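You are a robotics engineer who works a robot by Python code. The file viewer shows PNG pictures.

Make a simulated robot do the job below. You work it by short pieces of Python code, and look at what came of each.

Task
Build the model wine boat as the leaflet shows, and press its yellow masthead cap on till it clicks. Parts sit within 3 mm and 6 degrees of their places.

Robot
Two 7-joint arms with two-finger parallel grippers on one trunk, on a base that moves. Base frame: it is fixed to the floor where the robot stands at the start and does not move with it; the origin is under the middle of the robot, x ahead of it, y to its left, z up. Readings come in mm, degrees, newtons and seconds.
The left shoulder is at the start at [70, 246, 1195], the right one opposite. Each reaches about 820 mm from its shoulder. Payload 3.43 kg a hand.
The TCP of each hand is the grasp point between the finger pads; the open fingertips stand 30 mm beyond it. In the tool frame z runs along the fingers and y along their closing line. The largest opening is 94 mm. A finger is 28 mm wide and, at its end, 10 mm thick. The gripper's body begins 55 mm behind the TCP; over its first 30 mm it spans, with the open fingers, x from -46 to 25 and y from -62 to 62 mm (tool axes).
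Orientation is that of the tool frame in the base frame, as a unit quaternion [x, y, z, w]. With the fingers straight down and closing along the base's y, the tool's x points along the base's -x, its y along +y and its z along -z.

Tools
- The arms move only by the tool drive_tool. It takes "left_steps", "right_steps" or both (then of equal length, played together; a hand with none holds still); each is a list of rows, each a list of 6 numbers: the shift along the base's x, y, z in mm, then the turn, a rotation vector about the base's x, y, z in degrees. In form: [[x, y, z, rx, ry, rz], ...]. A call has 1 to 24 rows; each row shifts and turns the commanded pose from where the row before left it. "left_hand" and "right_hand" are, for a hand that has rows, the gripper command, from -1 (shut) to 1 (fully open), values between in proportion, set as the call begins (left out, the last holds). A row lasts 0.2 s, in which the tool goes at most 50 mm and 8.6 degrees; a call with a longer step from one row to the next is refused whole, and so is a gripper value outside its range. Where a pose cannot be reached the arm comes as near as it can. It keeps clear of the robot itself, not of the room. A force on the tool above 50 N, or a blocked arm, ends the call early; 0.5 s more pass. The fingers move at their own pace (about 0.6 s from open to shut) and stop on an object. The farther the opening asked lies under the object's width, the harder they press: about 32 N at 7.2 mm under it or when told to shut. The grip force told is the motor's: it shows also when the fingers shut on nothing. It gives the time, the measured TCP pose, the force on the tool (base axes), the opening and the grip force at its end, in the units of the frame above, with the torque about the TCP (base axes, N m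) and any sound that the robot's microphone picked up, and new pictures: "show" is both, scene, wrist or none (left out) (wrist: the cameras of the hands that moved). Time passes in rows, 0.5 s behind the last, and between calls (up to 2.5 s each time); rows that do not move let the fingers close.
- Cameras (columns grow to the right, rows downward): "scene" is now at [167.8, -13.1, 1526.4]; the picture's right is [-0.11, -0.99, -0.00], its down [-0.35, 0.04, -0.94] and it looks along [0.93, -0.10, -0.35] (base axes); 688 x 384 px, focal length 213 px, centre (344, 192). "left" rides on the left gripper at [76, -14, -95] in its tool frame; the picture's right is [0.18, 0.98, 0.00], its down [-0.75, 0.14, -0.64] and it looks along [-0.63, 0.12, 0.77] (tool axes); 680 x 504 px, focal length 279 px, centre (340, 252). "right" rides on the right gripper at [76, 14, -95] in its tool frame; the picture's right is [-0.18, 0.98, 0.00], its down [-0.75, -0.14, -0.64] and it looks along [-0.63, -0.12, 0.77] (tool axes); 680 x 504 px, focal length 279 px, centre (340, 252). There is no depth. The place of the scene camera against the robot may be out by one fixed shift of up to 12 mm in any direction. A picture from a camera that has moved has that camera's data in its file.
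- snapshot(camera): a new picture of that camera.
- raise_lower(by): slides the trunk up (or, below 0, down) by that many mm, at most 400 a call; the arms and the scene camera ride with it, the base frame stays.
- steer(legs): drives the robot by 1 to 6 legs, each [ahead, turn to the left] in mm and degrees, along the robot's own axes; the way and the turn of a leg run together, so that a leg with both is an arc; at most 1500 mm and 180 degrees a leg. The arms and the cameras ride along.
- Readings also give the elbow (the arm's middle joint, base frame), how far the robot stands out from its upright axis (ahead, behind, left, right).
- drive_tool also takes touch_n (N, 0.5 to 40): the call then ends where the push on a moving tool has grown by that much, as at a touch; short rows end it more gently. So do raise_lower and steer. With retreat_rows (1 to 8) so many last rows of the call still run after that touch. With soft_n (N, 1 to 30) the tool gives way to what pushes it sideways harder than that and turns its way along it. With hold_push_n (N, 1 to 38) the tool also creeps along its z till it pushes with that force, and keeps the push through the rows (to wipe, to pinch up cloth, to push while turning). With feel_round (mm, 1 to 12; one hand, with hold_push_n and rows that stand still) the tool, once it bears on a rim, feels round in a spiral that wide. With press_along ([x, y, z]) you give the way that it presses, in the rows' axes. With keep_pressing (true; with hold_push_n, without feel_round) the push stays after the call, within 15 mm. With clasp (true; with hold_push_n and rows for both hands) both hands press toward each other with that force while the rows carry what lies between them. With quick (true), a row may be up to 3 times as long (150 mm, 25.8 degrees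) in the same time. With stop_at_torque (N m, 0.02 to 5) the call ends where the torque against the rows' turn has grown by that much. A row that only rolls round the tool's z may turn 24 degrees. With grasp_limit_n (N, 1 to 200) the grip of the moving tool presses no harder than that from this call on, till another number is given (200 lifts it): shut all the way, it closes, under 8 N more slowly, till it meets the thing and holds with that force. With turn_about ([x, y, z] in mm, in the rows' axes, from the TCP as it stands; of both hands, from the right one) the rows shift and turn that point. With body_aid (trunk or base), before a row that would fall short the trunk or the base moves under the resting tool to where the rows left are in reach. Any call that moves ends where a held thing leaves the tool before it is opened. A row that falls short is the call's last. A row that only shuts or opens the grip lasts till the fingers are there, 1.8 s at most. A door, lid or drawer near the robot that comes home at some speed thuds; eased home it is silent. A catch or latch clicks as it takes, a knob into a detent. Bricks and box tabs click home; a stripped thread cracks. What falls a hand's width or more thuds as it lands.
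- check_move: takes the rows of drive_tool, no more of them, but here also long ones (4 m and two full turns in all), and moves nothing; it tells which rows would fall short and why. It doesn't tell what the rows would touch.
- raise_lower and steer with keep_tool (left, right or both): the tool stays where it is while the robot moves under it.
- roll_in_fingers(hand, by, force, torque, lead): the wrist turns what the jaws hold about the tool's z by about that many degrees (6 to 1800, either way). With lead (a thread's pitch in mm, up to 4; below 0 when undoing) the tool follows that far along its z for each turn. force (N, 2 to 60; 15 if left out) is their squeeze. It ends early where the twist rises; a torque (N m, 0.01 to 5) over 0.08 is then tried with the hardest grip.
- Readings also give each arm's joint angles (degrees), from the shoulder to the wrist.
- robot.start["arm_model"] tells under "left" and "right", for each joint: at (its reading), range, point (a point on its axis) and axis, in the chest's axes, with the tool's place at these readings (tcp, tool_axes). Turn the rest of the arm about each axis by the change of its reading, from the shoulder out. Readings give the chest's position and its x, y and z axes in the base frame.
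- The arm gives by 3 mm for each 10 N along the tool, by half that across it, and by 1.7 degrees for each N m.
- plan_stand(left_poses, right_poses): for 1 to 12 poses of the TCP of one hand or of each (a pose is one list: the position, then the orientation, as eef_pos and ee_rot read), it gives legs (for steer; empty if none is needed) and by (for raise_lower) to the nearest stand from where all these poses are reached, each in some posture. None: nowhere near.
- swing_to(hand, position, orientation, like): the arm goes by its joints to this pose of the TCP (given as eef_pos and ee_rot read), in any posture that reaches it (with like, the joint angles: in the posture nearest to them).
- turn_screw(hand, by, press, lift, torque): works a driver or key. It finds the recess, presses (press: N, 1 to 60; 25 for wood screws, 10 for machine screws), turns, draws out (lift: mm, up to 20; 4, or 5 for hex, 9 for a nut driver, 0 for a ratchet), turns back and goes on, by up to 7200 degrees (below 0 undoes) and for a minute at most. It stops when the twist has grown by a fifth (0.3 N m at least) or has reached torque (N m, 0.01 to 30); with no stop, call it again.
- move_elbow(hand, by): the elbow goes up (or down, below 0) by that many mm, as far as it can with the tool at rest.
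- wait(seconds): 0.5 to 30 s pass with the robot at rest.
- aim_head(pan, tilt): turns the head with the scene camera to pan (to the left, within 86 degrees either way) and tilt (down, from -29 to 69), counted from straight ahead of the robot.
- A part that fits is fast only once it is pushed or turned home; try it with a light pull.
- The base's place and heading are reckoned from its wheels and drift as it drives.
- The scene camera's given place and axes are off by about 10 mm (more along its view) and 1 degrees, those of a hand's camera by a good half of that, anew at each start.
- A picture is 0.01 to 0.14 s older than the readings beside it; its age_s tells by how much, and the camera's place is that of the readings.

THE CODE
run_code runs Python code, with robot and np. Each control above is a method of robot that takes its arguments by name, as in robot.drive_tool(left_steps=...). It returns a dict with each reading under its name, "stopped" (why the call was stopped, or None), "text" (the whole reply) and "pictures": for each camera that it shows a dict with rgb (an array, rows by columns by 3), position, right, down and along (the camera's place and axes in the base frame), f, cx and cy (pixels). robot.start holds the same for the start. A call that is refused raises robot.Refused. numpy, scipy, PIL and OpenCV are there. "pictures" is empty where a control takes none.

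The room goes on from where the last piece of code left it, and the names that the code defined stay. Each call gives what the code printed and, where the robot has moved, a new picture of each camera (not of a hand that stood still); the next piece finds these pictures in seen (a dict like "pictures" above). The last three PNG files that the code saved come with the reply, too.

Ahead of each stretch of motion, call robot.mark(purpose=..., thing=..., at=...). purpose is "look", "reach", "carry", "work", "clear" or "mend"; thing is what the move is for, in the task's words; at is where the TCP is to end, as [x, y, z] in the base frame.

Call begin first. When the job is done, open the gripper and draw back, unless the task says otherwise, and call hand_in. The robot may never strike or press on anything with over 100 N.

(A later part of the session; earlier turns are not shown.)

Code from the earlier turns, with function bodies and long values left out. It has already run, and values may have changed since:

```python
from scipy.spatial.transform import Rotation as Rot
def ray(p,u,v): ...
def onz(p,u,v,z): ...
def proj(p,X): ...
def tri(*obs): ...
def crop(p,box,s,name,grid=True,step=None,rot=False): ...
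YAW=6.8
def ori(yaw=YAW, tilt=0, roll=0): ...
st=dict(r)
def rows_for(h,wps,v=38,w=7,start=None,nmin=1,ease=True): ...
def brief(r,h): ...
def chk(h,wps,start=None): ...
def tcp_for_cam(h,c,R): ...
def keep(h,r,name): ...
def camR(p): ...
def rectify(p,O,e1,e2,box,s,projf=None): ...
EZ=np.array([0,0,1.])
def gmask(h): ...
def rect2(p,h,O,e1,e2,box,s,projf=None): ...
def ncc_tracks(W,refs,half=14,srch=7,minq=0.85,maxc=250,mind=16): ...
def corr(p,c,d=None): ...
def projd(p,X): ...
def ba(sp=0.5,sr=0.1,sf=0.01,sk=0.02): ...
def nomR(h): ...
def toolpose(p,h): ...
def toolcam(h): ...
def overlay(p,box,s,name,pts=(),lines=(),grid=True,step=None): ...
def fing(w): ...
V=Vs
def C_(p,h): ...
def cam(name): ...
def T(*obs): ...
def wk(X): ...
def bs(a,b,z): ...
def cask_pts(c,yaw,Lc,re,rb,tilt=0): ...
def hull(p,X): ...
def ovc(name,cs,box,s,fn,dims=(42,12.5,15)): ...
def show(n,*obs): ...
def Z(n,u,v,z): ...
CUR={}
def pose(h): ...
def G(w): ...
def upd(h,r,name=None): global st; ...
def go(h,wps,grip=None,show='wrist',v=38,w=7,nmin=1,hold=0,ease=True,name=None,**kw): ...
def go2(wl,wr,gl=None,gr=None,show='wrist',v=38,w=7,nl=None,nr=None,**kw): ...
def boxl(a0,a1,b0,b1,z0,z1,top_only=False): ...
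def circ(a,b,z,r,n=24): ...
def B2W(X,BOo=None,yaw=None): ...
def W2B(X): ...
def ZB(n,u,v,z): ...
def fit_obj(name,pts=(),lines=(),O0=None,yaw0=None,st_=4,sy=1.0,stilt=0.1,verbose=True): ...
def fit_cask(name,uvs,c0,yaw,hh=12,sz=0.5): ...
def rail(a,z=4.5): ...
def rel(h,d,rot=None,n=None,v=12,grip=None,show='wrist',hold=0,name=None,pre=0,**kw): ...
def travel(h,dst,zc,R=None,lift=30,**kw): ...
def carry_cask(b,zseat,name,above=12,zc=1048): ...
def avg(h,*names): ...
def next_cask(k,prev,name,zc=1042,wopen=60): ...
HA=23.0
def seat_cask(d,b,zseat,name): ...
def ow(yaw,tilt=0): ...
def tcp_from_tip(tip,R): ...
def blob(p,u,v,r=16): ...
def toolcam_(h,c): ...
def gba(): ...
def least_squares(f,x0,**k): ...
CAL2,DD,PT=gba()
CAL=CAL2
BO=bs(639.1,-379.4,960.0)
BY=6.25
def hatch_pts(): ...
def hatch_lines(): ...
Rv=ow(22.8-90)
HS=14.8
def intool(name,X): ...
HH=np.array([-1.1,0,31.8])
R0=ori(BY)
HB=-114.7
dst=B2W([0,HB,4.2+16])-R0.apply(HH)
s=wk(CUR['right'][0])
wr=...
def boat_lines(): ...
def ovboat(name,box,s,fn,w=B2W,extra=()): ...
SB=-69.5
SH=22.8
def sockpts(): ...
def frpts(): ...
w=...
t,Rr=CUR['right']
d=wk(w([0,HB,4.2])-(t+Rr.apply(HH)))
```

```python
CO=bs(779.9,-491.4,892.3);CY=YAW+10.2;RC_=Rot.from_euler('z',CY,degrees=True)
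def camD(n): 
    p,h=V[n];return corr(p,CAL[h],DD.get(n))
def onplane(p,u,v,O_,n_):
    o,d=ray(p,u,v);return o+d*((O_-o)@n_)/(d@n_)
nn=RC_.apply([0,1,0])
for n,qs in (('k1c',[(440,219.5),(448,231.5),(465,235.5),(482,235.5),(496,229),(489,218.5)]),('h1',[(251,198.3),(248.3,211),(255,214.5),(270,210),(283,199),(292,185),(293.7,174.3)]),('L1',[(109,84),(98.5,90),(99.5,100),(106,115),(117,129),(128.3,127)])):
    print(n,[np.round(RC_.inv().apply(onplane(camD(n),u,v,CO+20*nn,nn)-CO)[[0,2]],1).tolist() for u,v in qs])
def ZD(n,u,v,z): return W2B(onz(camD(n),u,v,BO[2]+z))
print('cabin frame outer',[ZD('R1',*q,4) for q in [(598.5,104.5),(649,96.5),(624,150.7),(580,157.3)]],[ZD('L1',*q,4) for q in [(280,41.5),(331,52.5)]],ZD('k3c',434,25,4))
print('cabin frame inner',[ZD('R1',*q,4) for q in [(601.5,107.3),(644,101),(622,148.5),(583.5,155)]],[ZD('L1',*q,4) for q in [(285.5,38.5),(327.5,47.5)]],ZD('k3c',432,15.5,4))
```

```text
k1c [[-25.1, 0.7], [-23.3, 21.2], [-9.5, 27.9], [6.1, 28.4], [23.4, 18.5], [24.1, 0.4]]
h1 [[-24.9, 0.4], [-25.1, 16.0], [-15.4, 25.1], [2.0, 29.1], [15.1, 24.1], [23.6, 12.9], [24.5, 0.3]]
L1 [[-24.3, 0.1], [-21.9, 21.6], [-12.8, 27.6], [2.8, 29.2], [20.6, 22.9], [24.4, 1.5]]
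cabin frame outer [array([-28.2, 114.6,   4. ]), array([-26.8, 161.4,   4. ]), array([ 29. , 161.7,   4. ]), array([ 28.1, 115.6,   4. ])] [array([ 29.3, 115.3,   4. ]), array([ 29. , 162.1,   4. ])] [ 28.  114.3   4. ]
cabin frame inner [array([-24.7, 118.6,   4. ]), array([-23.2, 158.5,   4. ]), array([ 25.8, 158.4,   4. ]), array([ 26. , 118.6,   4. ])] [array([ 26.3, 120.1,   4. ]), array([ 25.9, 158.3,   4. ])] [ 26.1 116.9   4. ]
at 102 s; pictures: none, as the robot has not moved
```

```python
robot.mark(purpose="clear",thing="green hatch",at=list(CUR['right'][0]+30*EZ))
r=go('right',[],grip=G(21),hold=1,name='h9');avg('right','h8','h9')
Rc=ori(CY,15);axc=Rc.apply([0,0,1]);fwc=RC_.apply([1,0,0])
tC=CO+15*EZ-3*fwc-30*axc
s=wk(CUR['right'][0])
r=go('right',[(bs(s[0],s[1],s[2]+36),R0)],v=25,ease=False,show='wrist',name='h10')
wr=[(bs(690,-500,1042),ori(CY-2,8)),(tC-axc*75,Rc),(tC-axc*32,Rc)]
robot.mark(purpose="reach",thing="blue cabin",at=list(tC))
r=go('right',wr,grip=G(60),v=25,hold=1,name='c1')
def cab_lines():
    a=np.linspace(0,np.pi,17);pr=np.vstack([[24.7,0],np.c_[24.7*np.cos(a),15+14*np.sin(a)],[-24.7,0],[24.7,0]])
    L=[np.c_[pr[:,0],np.full(len(pr),s*20),pr[:,1]] for s in (-1,1)]
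    return L+[np.array([[-24.7,-20,0],[-24.7,20,0]])]
crop(V['h10'][0],(280,120,420,230),6,'a.png')
overlay(cam('c1'),(250,110,450,300),7,'b.png',lines=[projd(cam('c1'),B2W(l,CO,CY)) for l in cab_lines()])
```

```text
h9 t=102.8 wk [ 637.  -494.6  995.4] rep-cam [ 0.7 -0.1  1.2] zax [0.02, 0.09] yaw 6.38 F [-0.2 -1.1  2.2] T [-0.04, 0.0, 0.01] w 21.2 gf 0.2 stop None
avg [ 637.4 -494.7  995.8]
h10 t=103.8 wk [ 638.3 -495.9 1030.2] rep-cam [-1.6 -1.4  1.2] zax [-0.09, 0.08] yaw 5.93 F [0.9 1.7 0. ] T [0.0, 0.01, -0.01] w 21.1 gf 0.1 stop None
c1 t=106.0 wk [ 761.7 -493.8  968.7] rep-cam [-0.9 -2.   2. ] zax [14.49, 2.59] yaw 17.27 F [-0.3 -0.6  0.6] T [0.0, -0.01, 0.01] w 59.4 gf 0.2 stop None
at 106 s; pictures: scene, right, a.png, b.png
```

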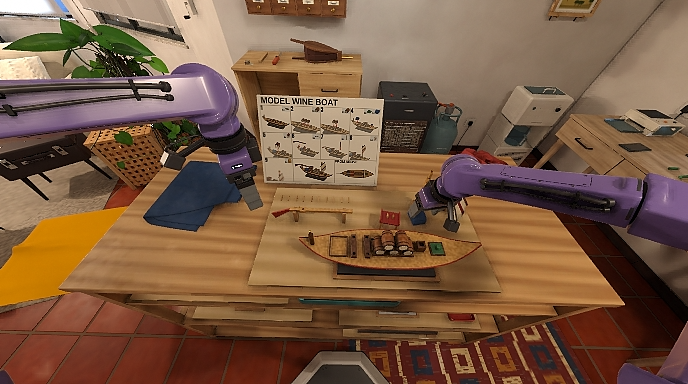

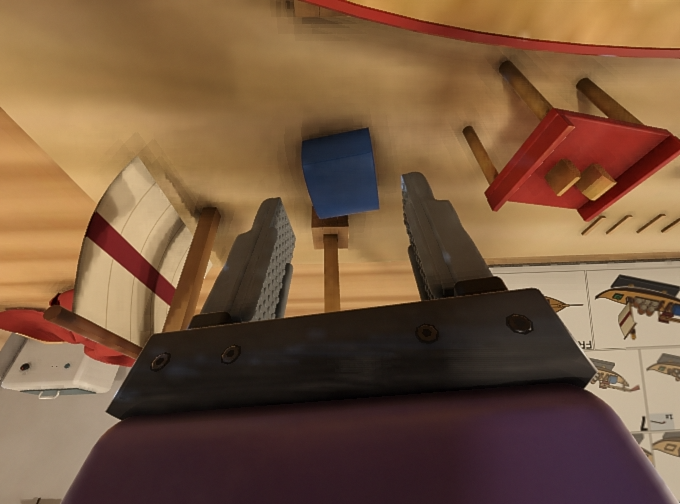

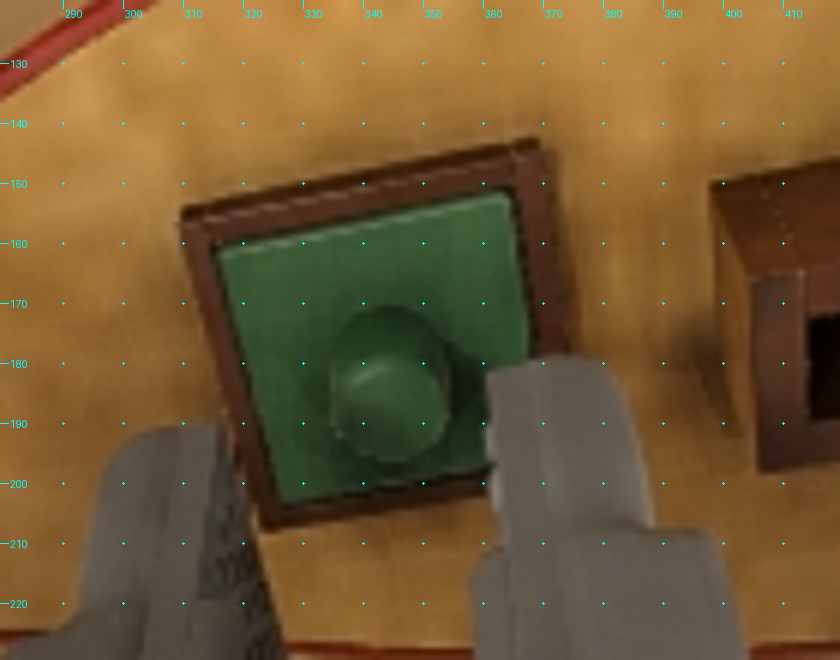

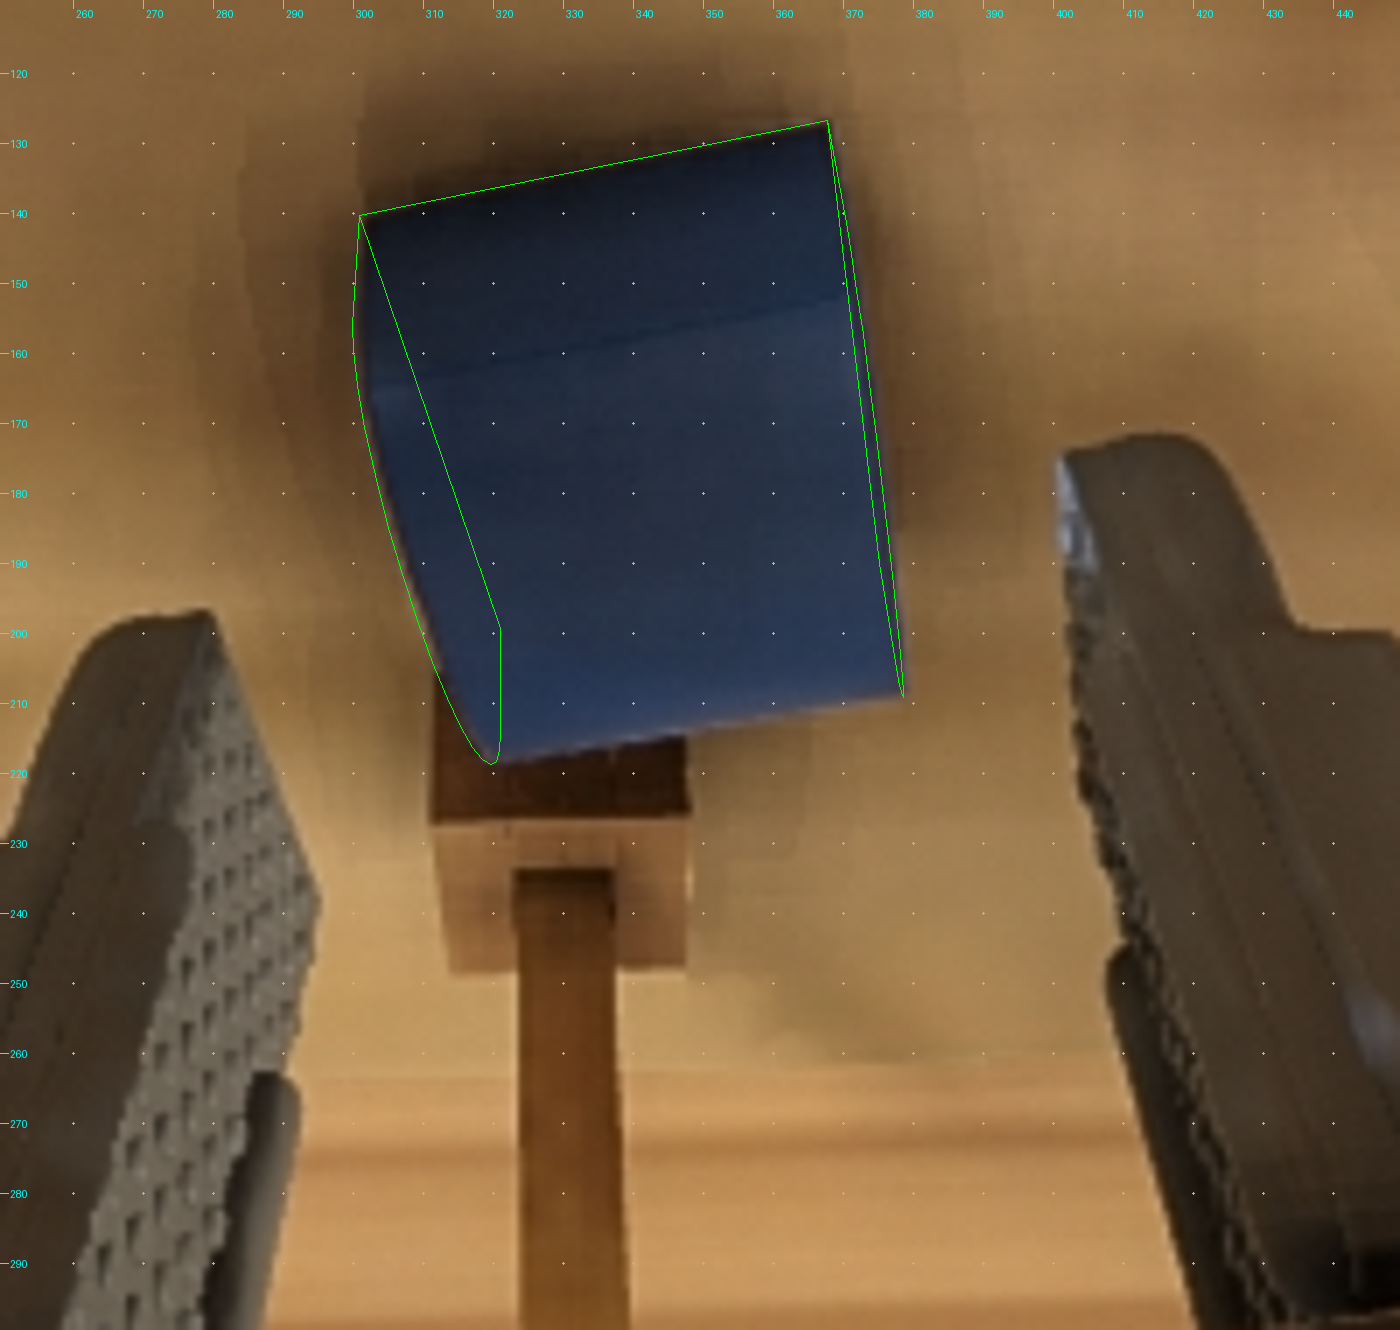

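```python
r=go('right',[(tC+bs(0,0.5,0),Rc)],v=10,touch_n=4,hold=1,name='c2')
overlay(cam('c2'),(250,130,450,300),6,'a.png',lines=[projd(cam('c2'),B2W(l,CO,CY)) for l in cab_lines()])
```

```text
c2 t=107.9 wk [ 768.5 -493.2  935.5] rep-cam [ 0.1 -0.6  1.5] zax [14.47, 2.52] yaw 17.19 F [0.5 0.3 0. ] T [-0.02, 0.01, 0.01] w 59.4 gf 0.0 stop None
at 108 s; pictures: scene, right, a.png
```

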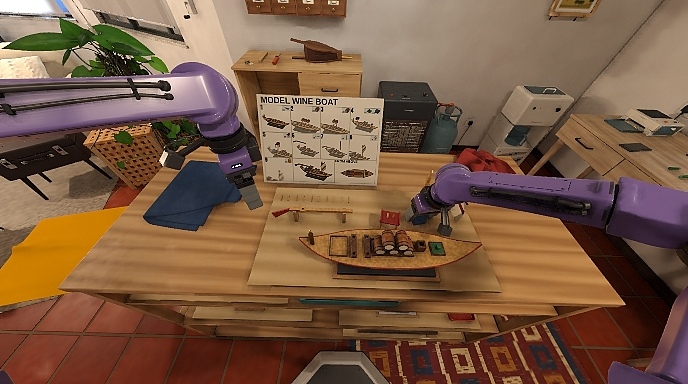

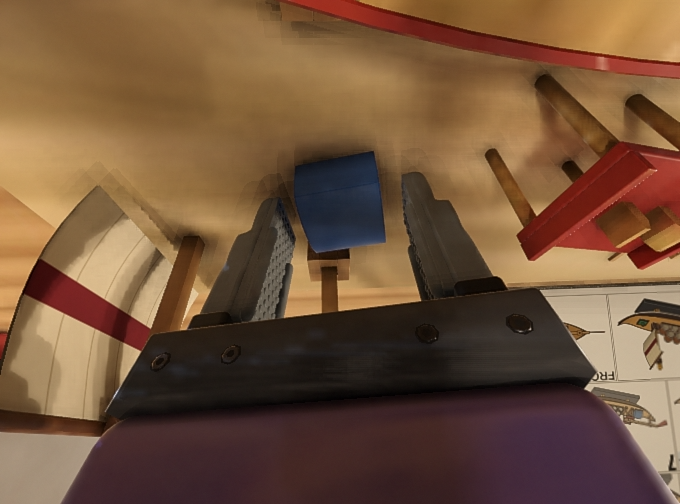

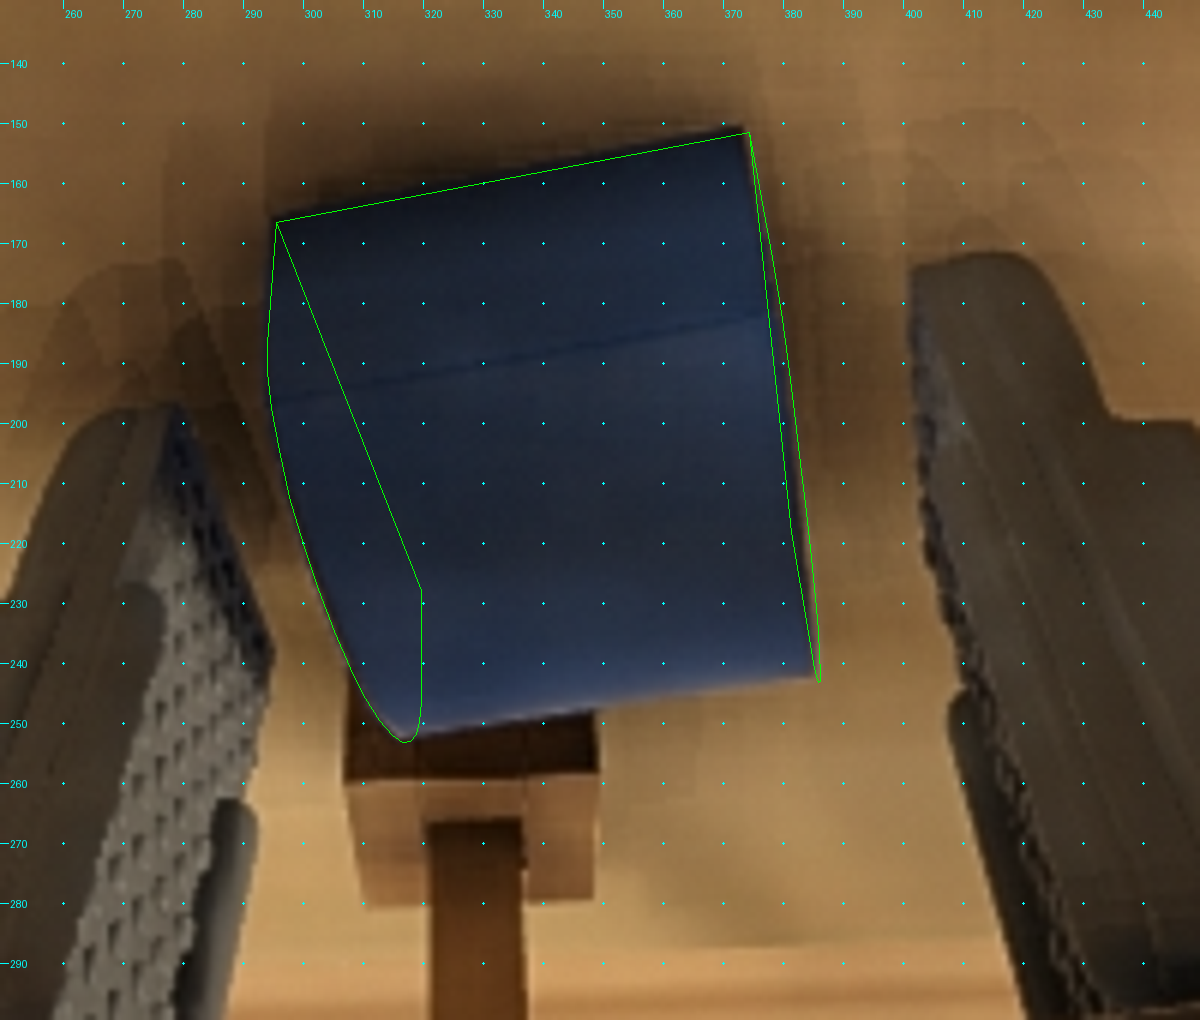

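```python
r=go('right',[],grip=-1,hold=1,grasp_limit_n=14,name='c3');avg('right','c2','c3')
crop(V['c3'][0],(270,130,420,280),7,'b.png')
CB=138.2
Rp=ori(BY,15)
CH=Rc.inv().apply(CO-tC)   # cabin base centre in the tool
dst=B2W([0,CB,18])-Rp.apply(CH)
wr=[(CUR['right'][0]-axc*60,Rc),(bs(728,-470,1062),Rc),(bs(672,-345,1085),ori(BY+3,15)),(dst+45*EZ+bs(3,-8,0),Rp),(dst,Rp)]
chk('right',wr)
if 37<st['right_gripper_width']<42 and st['right_finger_force']>5:
    robot.mark(purpose="carry",thing="blue cabin",at=list(dst-18*EZ))
    r=go('right',wr,v=36,hold=1,name='c4')
    def cframe(): return boxl(-28.3,28.3,CB-23.5,CB+23.5,0,4,True)+boxl(-25.3,25.3,CB-20.5,CB+20.5,0,4,True)
    ovboat('c4',(190,100,440,270),7,'a.png',extra=[projd(cam('c4'),B2W(l)) for l in cframe()])
```

```text
c3 t=109.6 wk [ 769.2 -493.5  935.7] rep-cam [-0.7  0.7  0.2] zax [14.64, 2.61] yaw 16.72 F [-0.9 -0.3 -0.7] T [0.0, 0.03, 0.0] w 39.5 gf 11.5 stop None
avg [ 768.7 -493.3  935.5]
every row is in reach
c4 t=112.9 wk [ 629.  -240.5 1021.8] rep-cam [ 0.  -0.4  1.6] zax [14.74, -0.08] yaw 6.47 F [-0.7  0.3 -0.2] T [0.01, -0.02, -0.01] w 39.5 gf 12.1 stop None
at 113 s; pictures: scene, right, b.png, a.png
```

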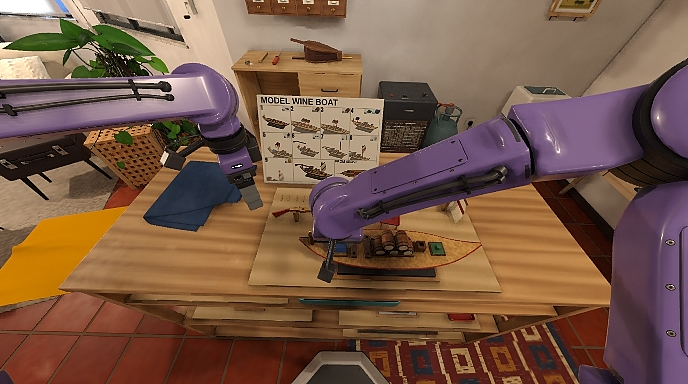

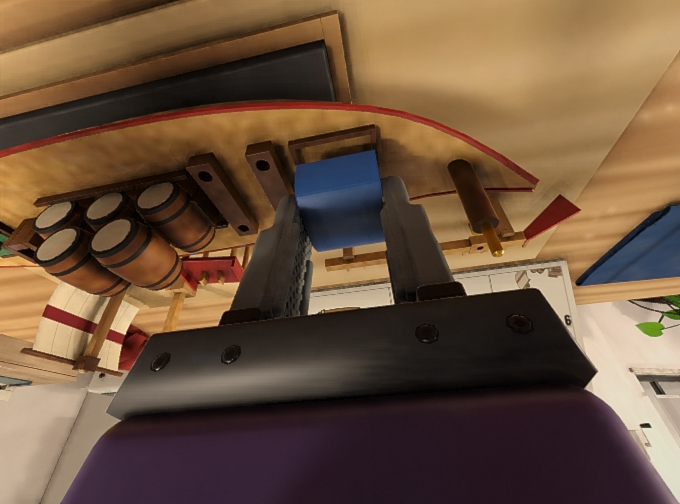

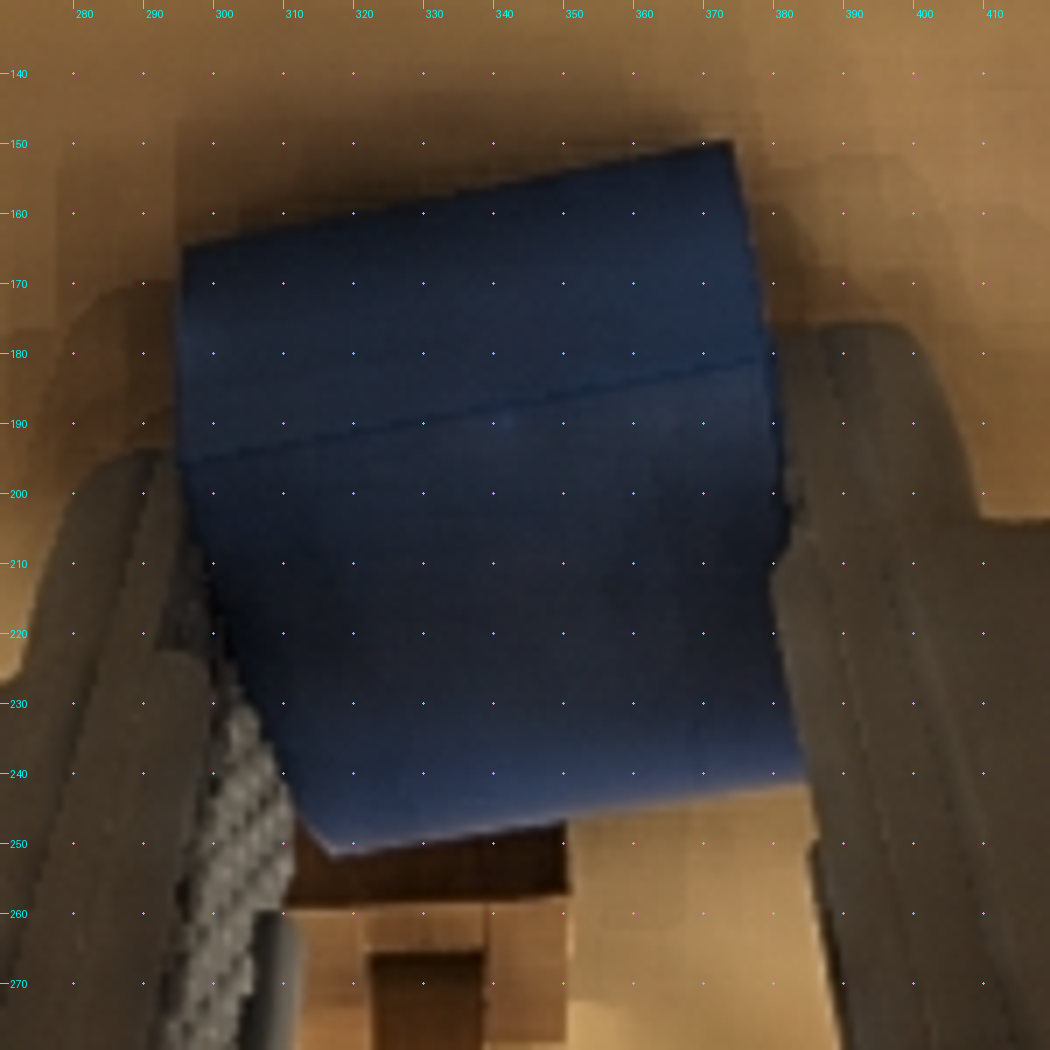

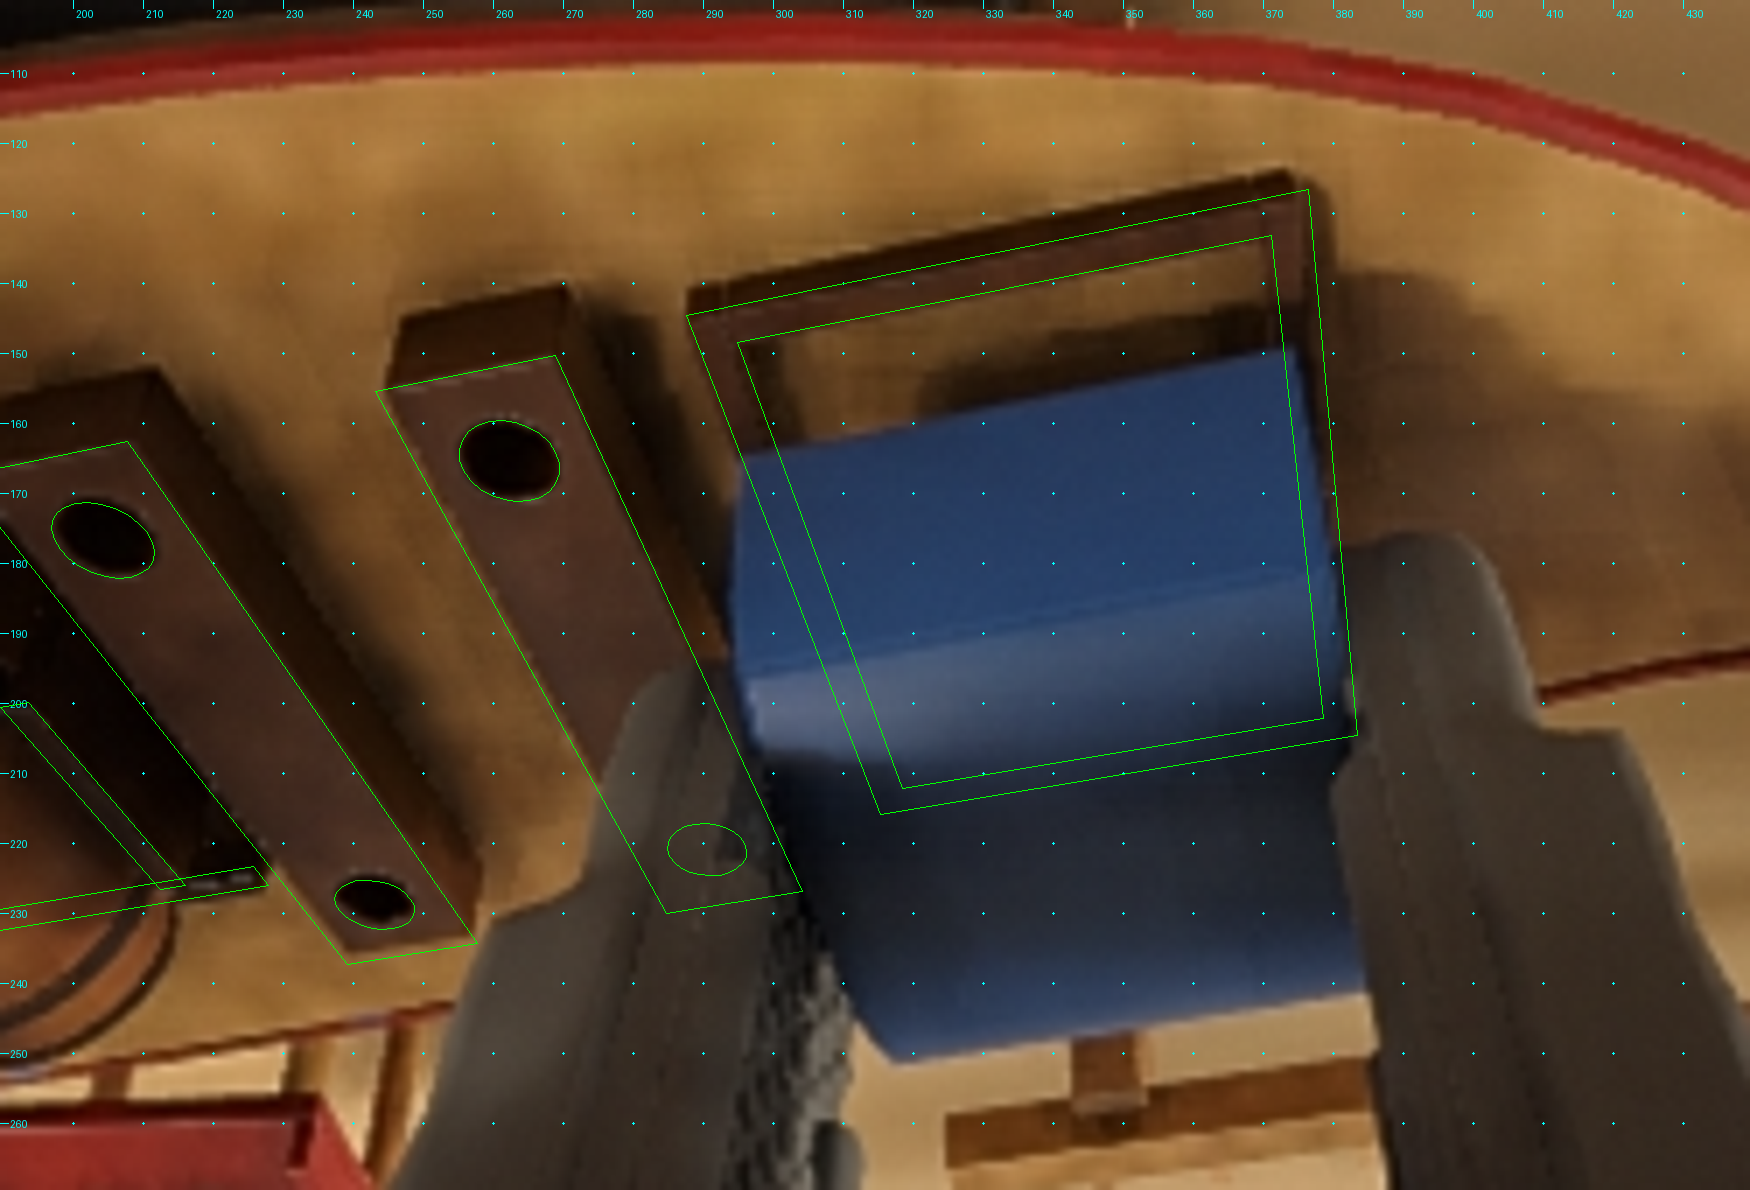

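```python
def edge_in_tool(h,uv1,uv2,width):
    # two corners at y=+-width/2 of a held part, level in y
    tc=toolcam(h)
    s=least_squares(lambda x:np.r_[(projd(tc,[x[0],x[1]-width/2,x[2]])-uv1),(projd(tc,[x[0],x[1]+width/2,x[2]])-uv2)],[20,0,40.]);return s.x,s.fun
E,e=edge_in_tool('right',(295.5,165),(374.3,149.5),40);print(E,e)
t3,R3=toolpose(V['c3'][0],'right');print('edge height at pick',(t3+R3.apply(E))[2],'nominal',Rc.inv().apply(B2W([-24.7,0,0],CO,CY)-tC))
def cab_togo(name,pts):
    w,xf=fit_obj(name,pts=pts,st_=1.5,sy=0.3)
    t,Rr=CUR['right'];d=wk(w([-24.8,CB,0])-(t+Rr.apply(E)));print('to go',d);return d
cabM=[[-HA,65,10],[-HA,99,10],[HA,65,10],[-28.3,CB-23.5,4],[-28.3,CB+23.5,4],[-25.3,CB-20.5,4],[-25.3,CB+20.5,4]]
d=cab_togo('c4',list(zip(cabM,[(204.7,176.5),(262.3,165),(243,228),(287.7,144.7),(376,126.7),(295,148.7),(371,133)])))
r=rel('right',[d[0],d[1],d[2]+6.5],v=4,hold=1,name='c5')
ovboat('c5',(180,120,400,260),8,'a.png')
```

```text
[24.6 -0.  38.8] [-0.  -0.1  0.   0.1]
edge height at pick 891.8406166454182 nominal [24.8 -0.  38.9]
fit [0.19, -0.17, -0.66, -0.07, -0.0, 0.0] res px [-0.1, -0.1, 0.1, 0.2, 0.2, 0.4, -0.0, -0.2, 0.1, -0.0, -0.1, -0.4, -0.2, 0.2]
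to go [  0.8  -0.6 -18.7]
c5 t=114.0 wk [ 630.2 -240.3 1010. ] rep-cam [-2.5 -0.8 -0.2] zax [14.82, -0.15] yaw 6.41 F [0.5 0.3 0. ] T [0.0, -0.01, 0.01] w 39.5 gf 12.4 stop None
at 114 s; pictures: scene, right, a.png
```

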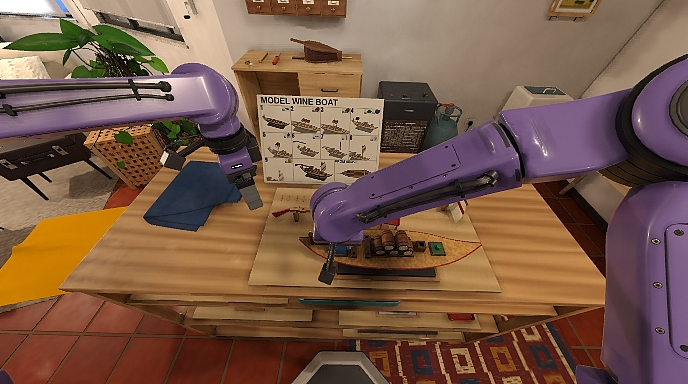

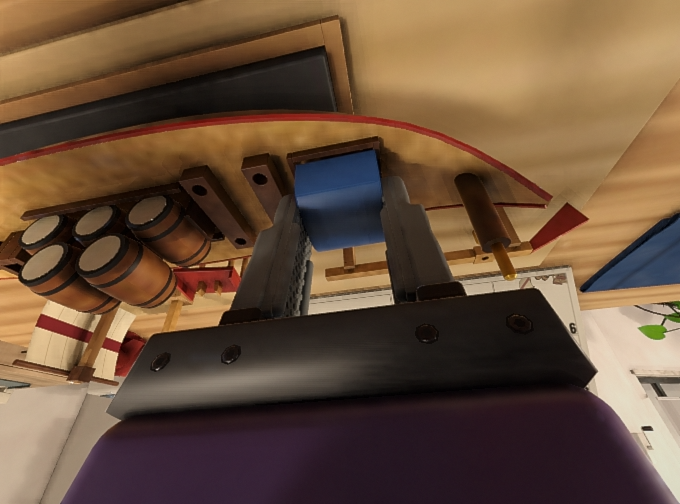

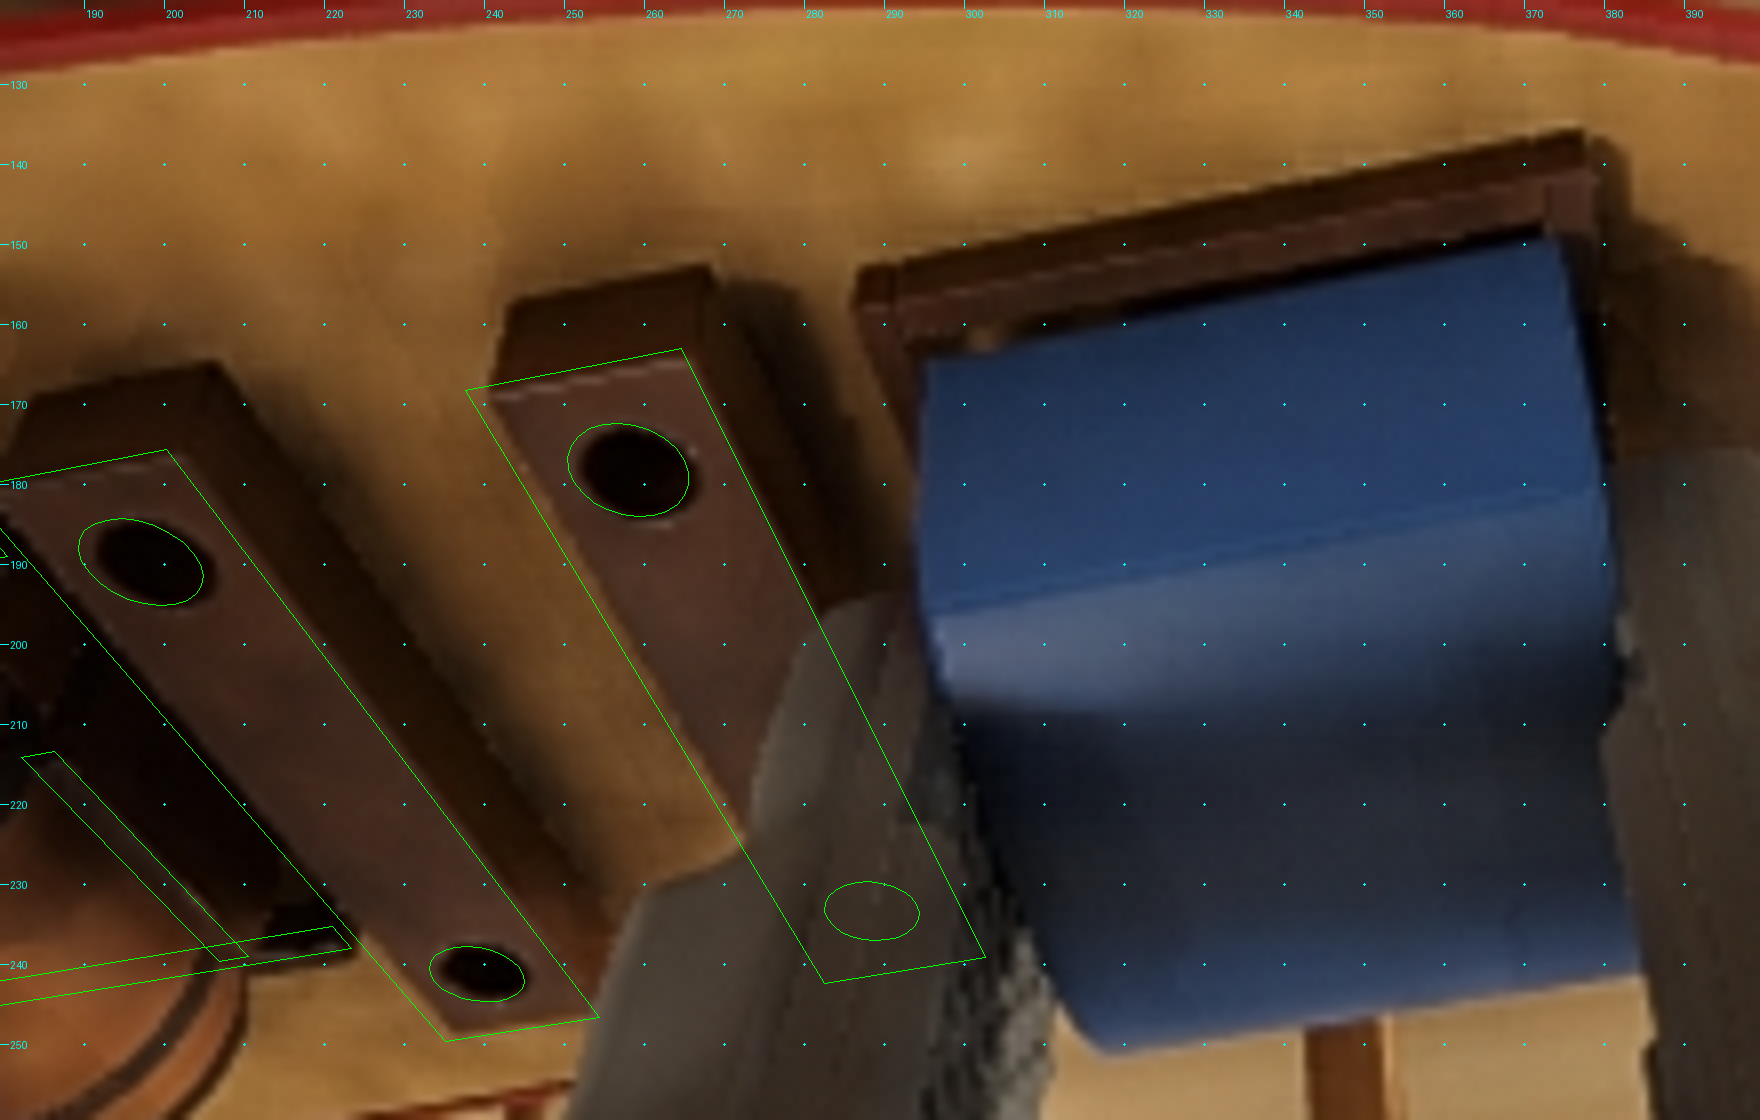

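```python
d=cab_togo('c5',list(zip(cabM,[(198.7,190.2),(259.7,178.7),(240,241.3),(285.7,158),(379,140.3),(293.5,163),(372.7,147.3)])))
if np.abs(d[:2]).max()<1.6:
    r=rel('right',[[d[0],d[1],-0.7],[0,0,d[2]+0.7-2.5]],v=1.5,touch_n=3.5,name='c6')
    ovboat('c6',(180,120,400,260),8,'a.png')
```

```text
fit [0.84, -0.2, -0.93, -0.36, 0.01, 0.0] res px [0.2, 0.2, -0.3, 0.7, -0.2, 0.1, 0.2, 0.1, -0.3, 0.1, -0.0, -1.2, 0.4, -0.4]
to go [ 0.9 -0.8 -7.1]
c6 t=116.1 wk [ 630.6 -240.7 1004.1] rep-cam [-0.6 -1.4  0.7] zax [14.86, -0.19] yaw 6.31 F [ 0.7 -1.7  1.3] T [-0.01, -0.06, -0.04] w 39.5 gf 12.1 stop stopped in row 7 (right hand): the force on the tool changed by as much as was asked; the commanded pose now lies on the row's line, as far along as the tool got
    stopped in row 7 (right hand): the force on the tool changed by as much as was asked; the commanded pose now lies on the row's line, as far along as the tool got
at 116 s; pictures: scene, right, a.png
```

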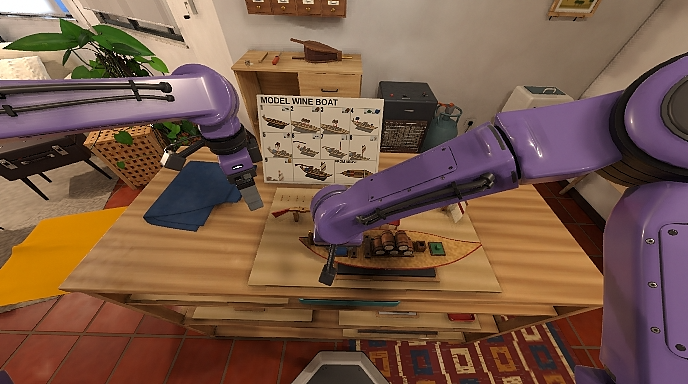

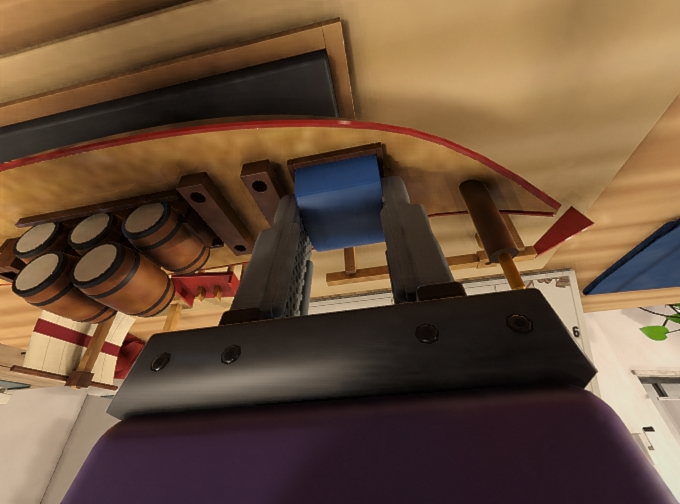

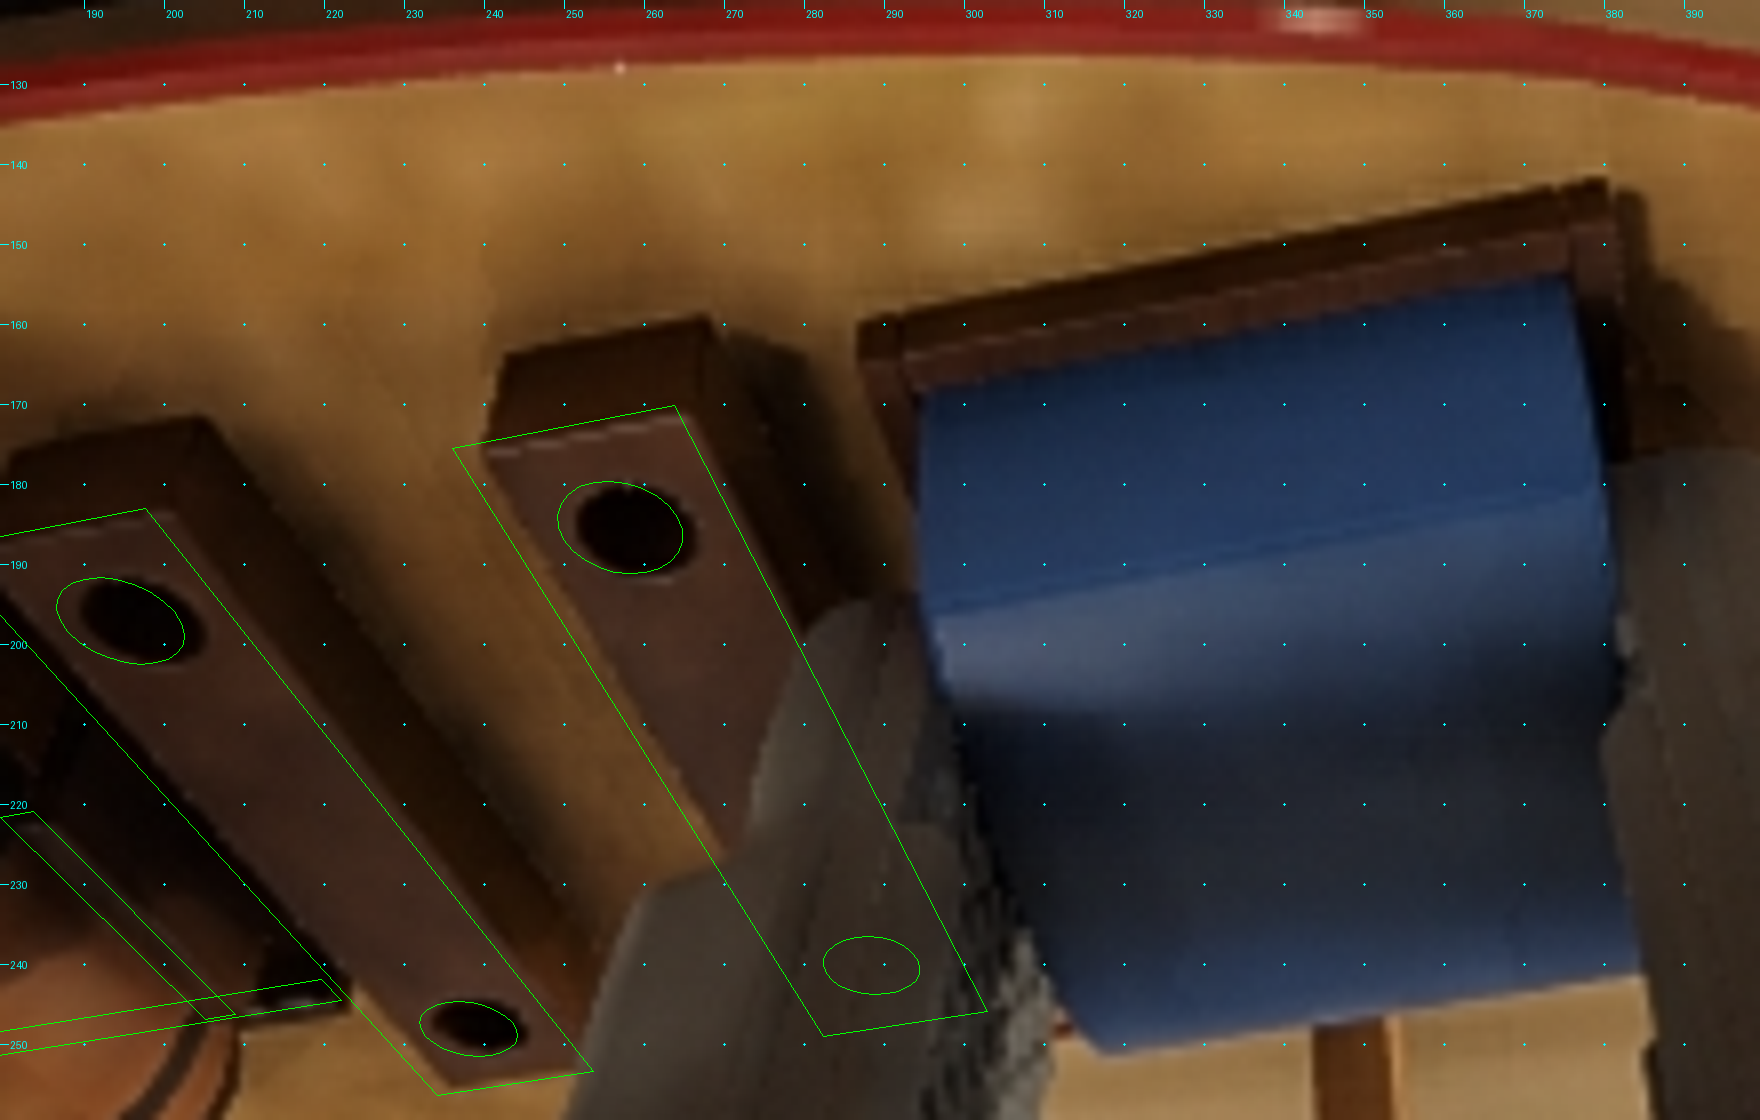

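```python
robot.mark(purpose="clear",thing="blue cabin",at=list(CUR['right'][0]+50*EZ))
r=go('right',[],grip=G(50),hold=1,name='c7');avg('right','c6','c7')
axp=Rp.apply([0,0,1])
r=go('right',[(CUR['right'][0]-axp*45,Rp)],v=25,ease=False,name='c8')
crop(V['c8'][0],(220,80,540,260),5,'a.png')
GO=bs(743.65,-391.15,953.9);GY=YAW-11.55
Rg=ori(GY);tG=GO+10*EZ
CUR['left']=toolpose(robot.snapshot(camera='left')['pictures']['left'],'left')
wr=[(bs(650,-330,1130),ori(BY,10)),(bs(735,-500,1160),ow(0,3)),(bs(790,-600,1150),ow(0))]
wl=[(bs(706,-90,1125),ow(-53)),(bs(738,-340,1100),ow(-18)),(tG+75*EZ,Rg),(tG+42*EZ,Rg)]
print(robot.check_move(left_steps=rows_for('left',wl,nmin=16),right_steps=rows_for('right',wr,nmin=16))['text'])
```

```text
c7 t=116.6 wk [ 631.1 -240.4 1004. ] rep-cam [-0.6 -1.3  0.8] zax [14.77, -0.2] yaw 6.34 F [0.3 0.5 0.2] T [-0.01, 0.0, -0.04] w 49.9 gf 0.0 stop None
avg [ 630.5 -241.2 1003.9]
c8 t=117.6 wk [ 618.9 -240.1 1047.1] rep-cam [-0.2 -0.5  0.4] zax [14.78, -0.06] yaw 6.41 F [-0.4 -0.2 -0.6] T [0.02, 0.01, -0.01] w 49.9 gf 0.1 stop None
every row is in reach
at 118 s; pictures: scene, right, a.png
```

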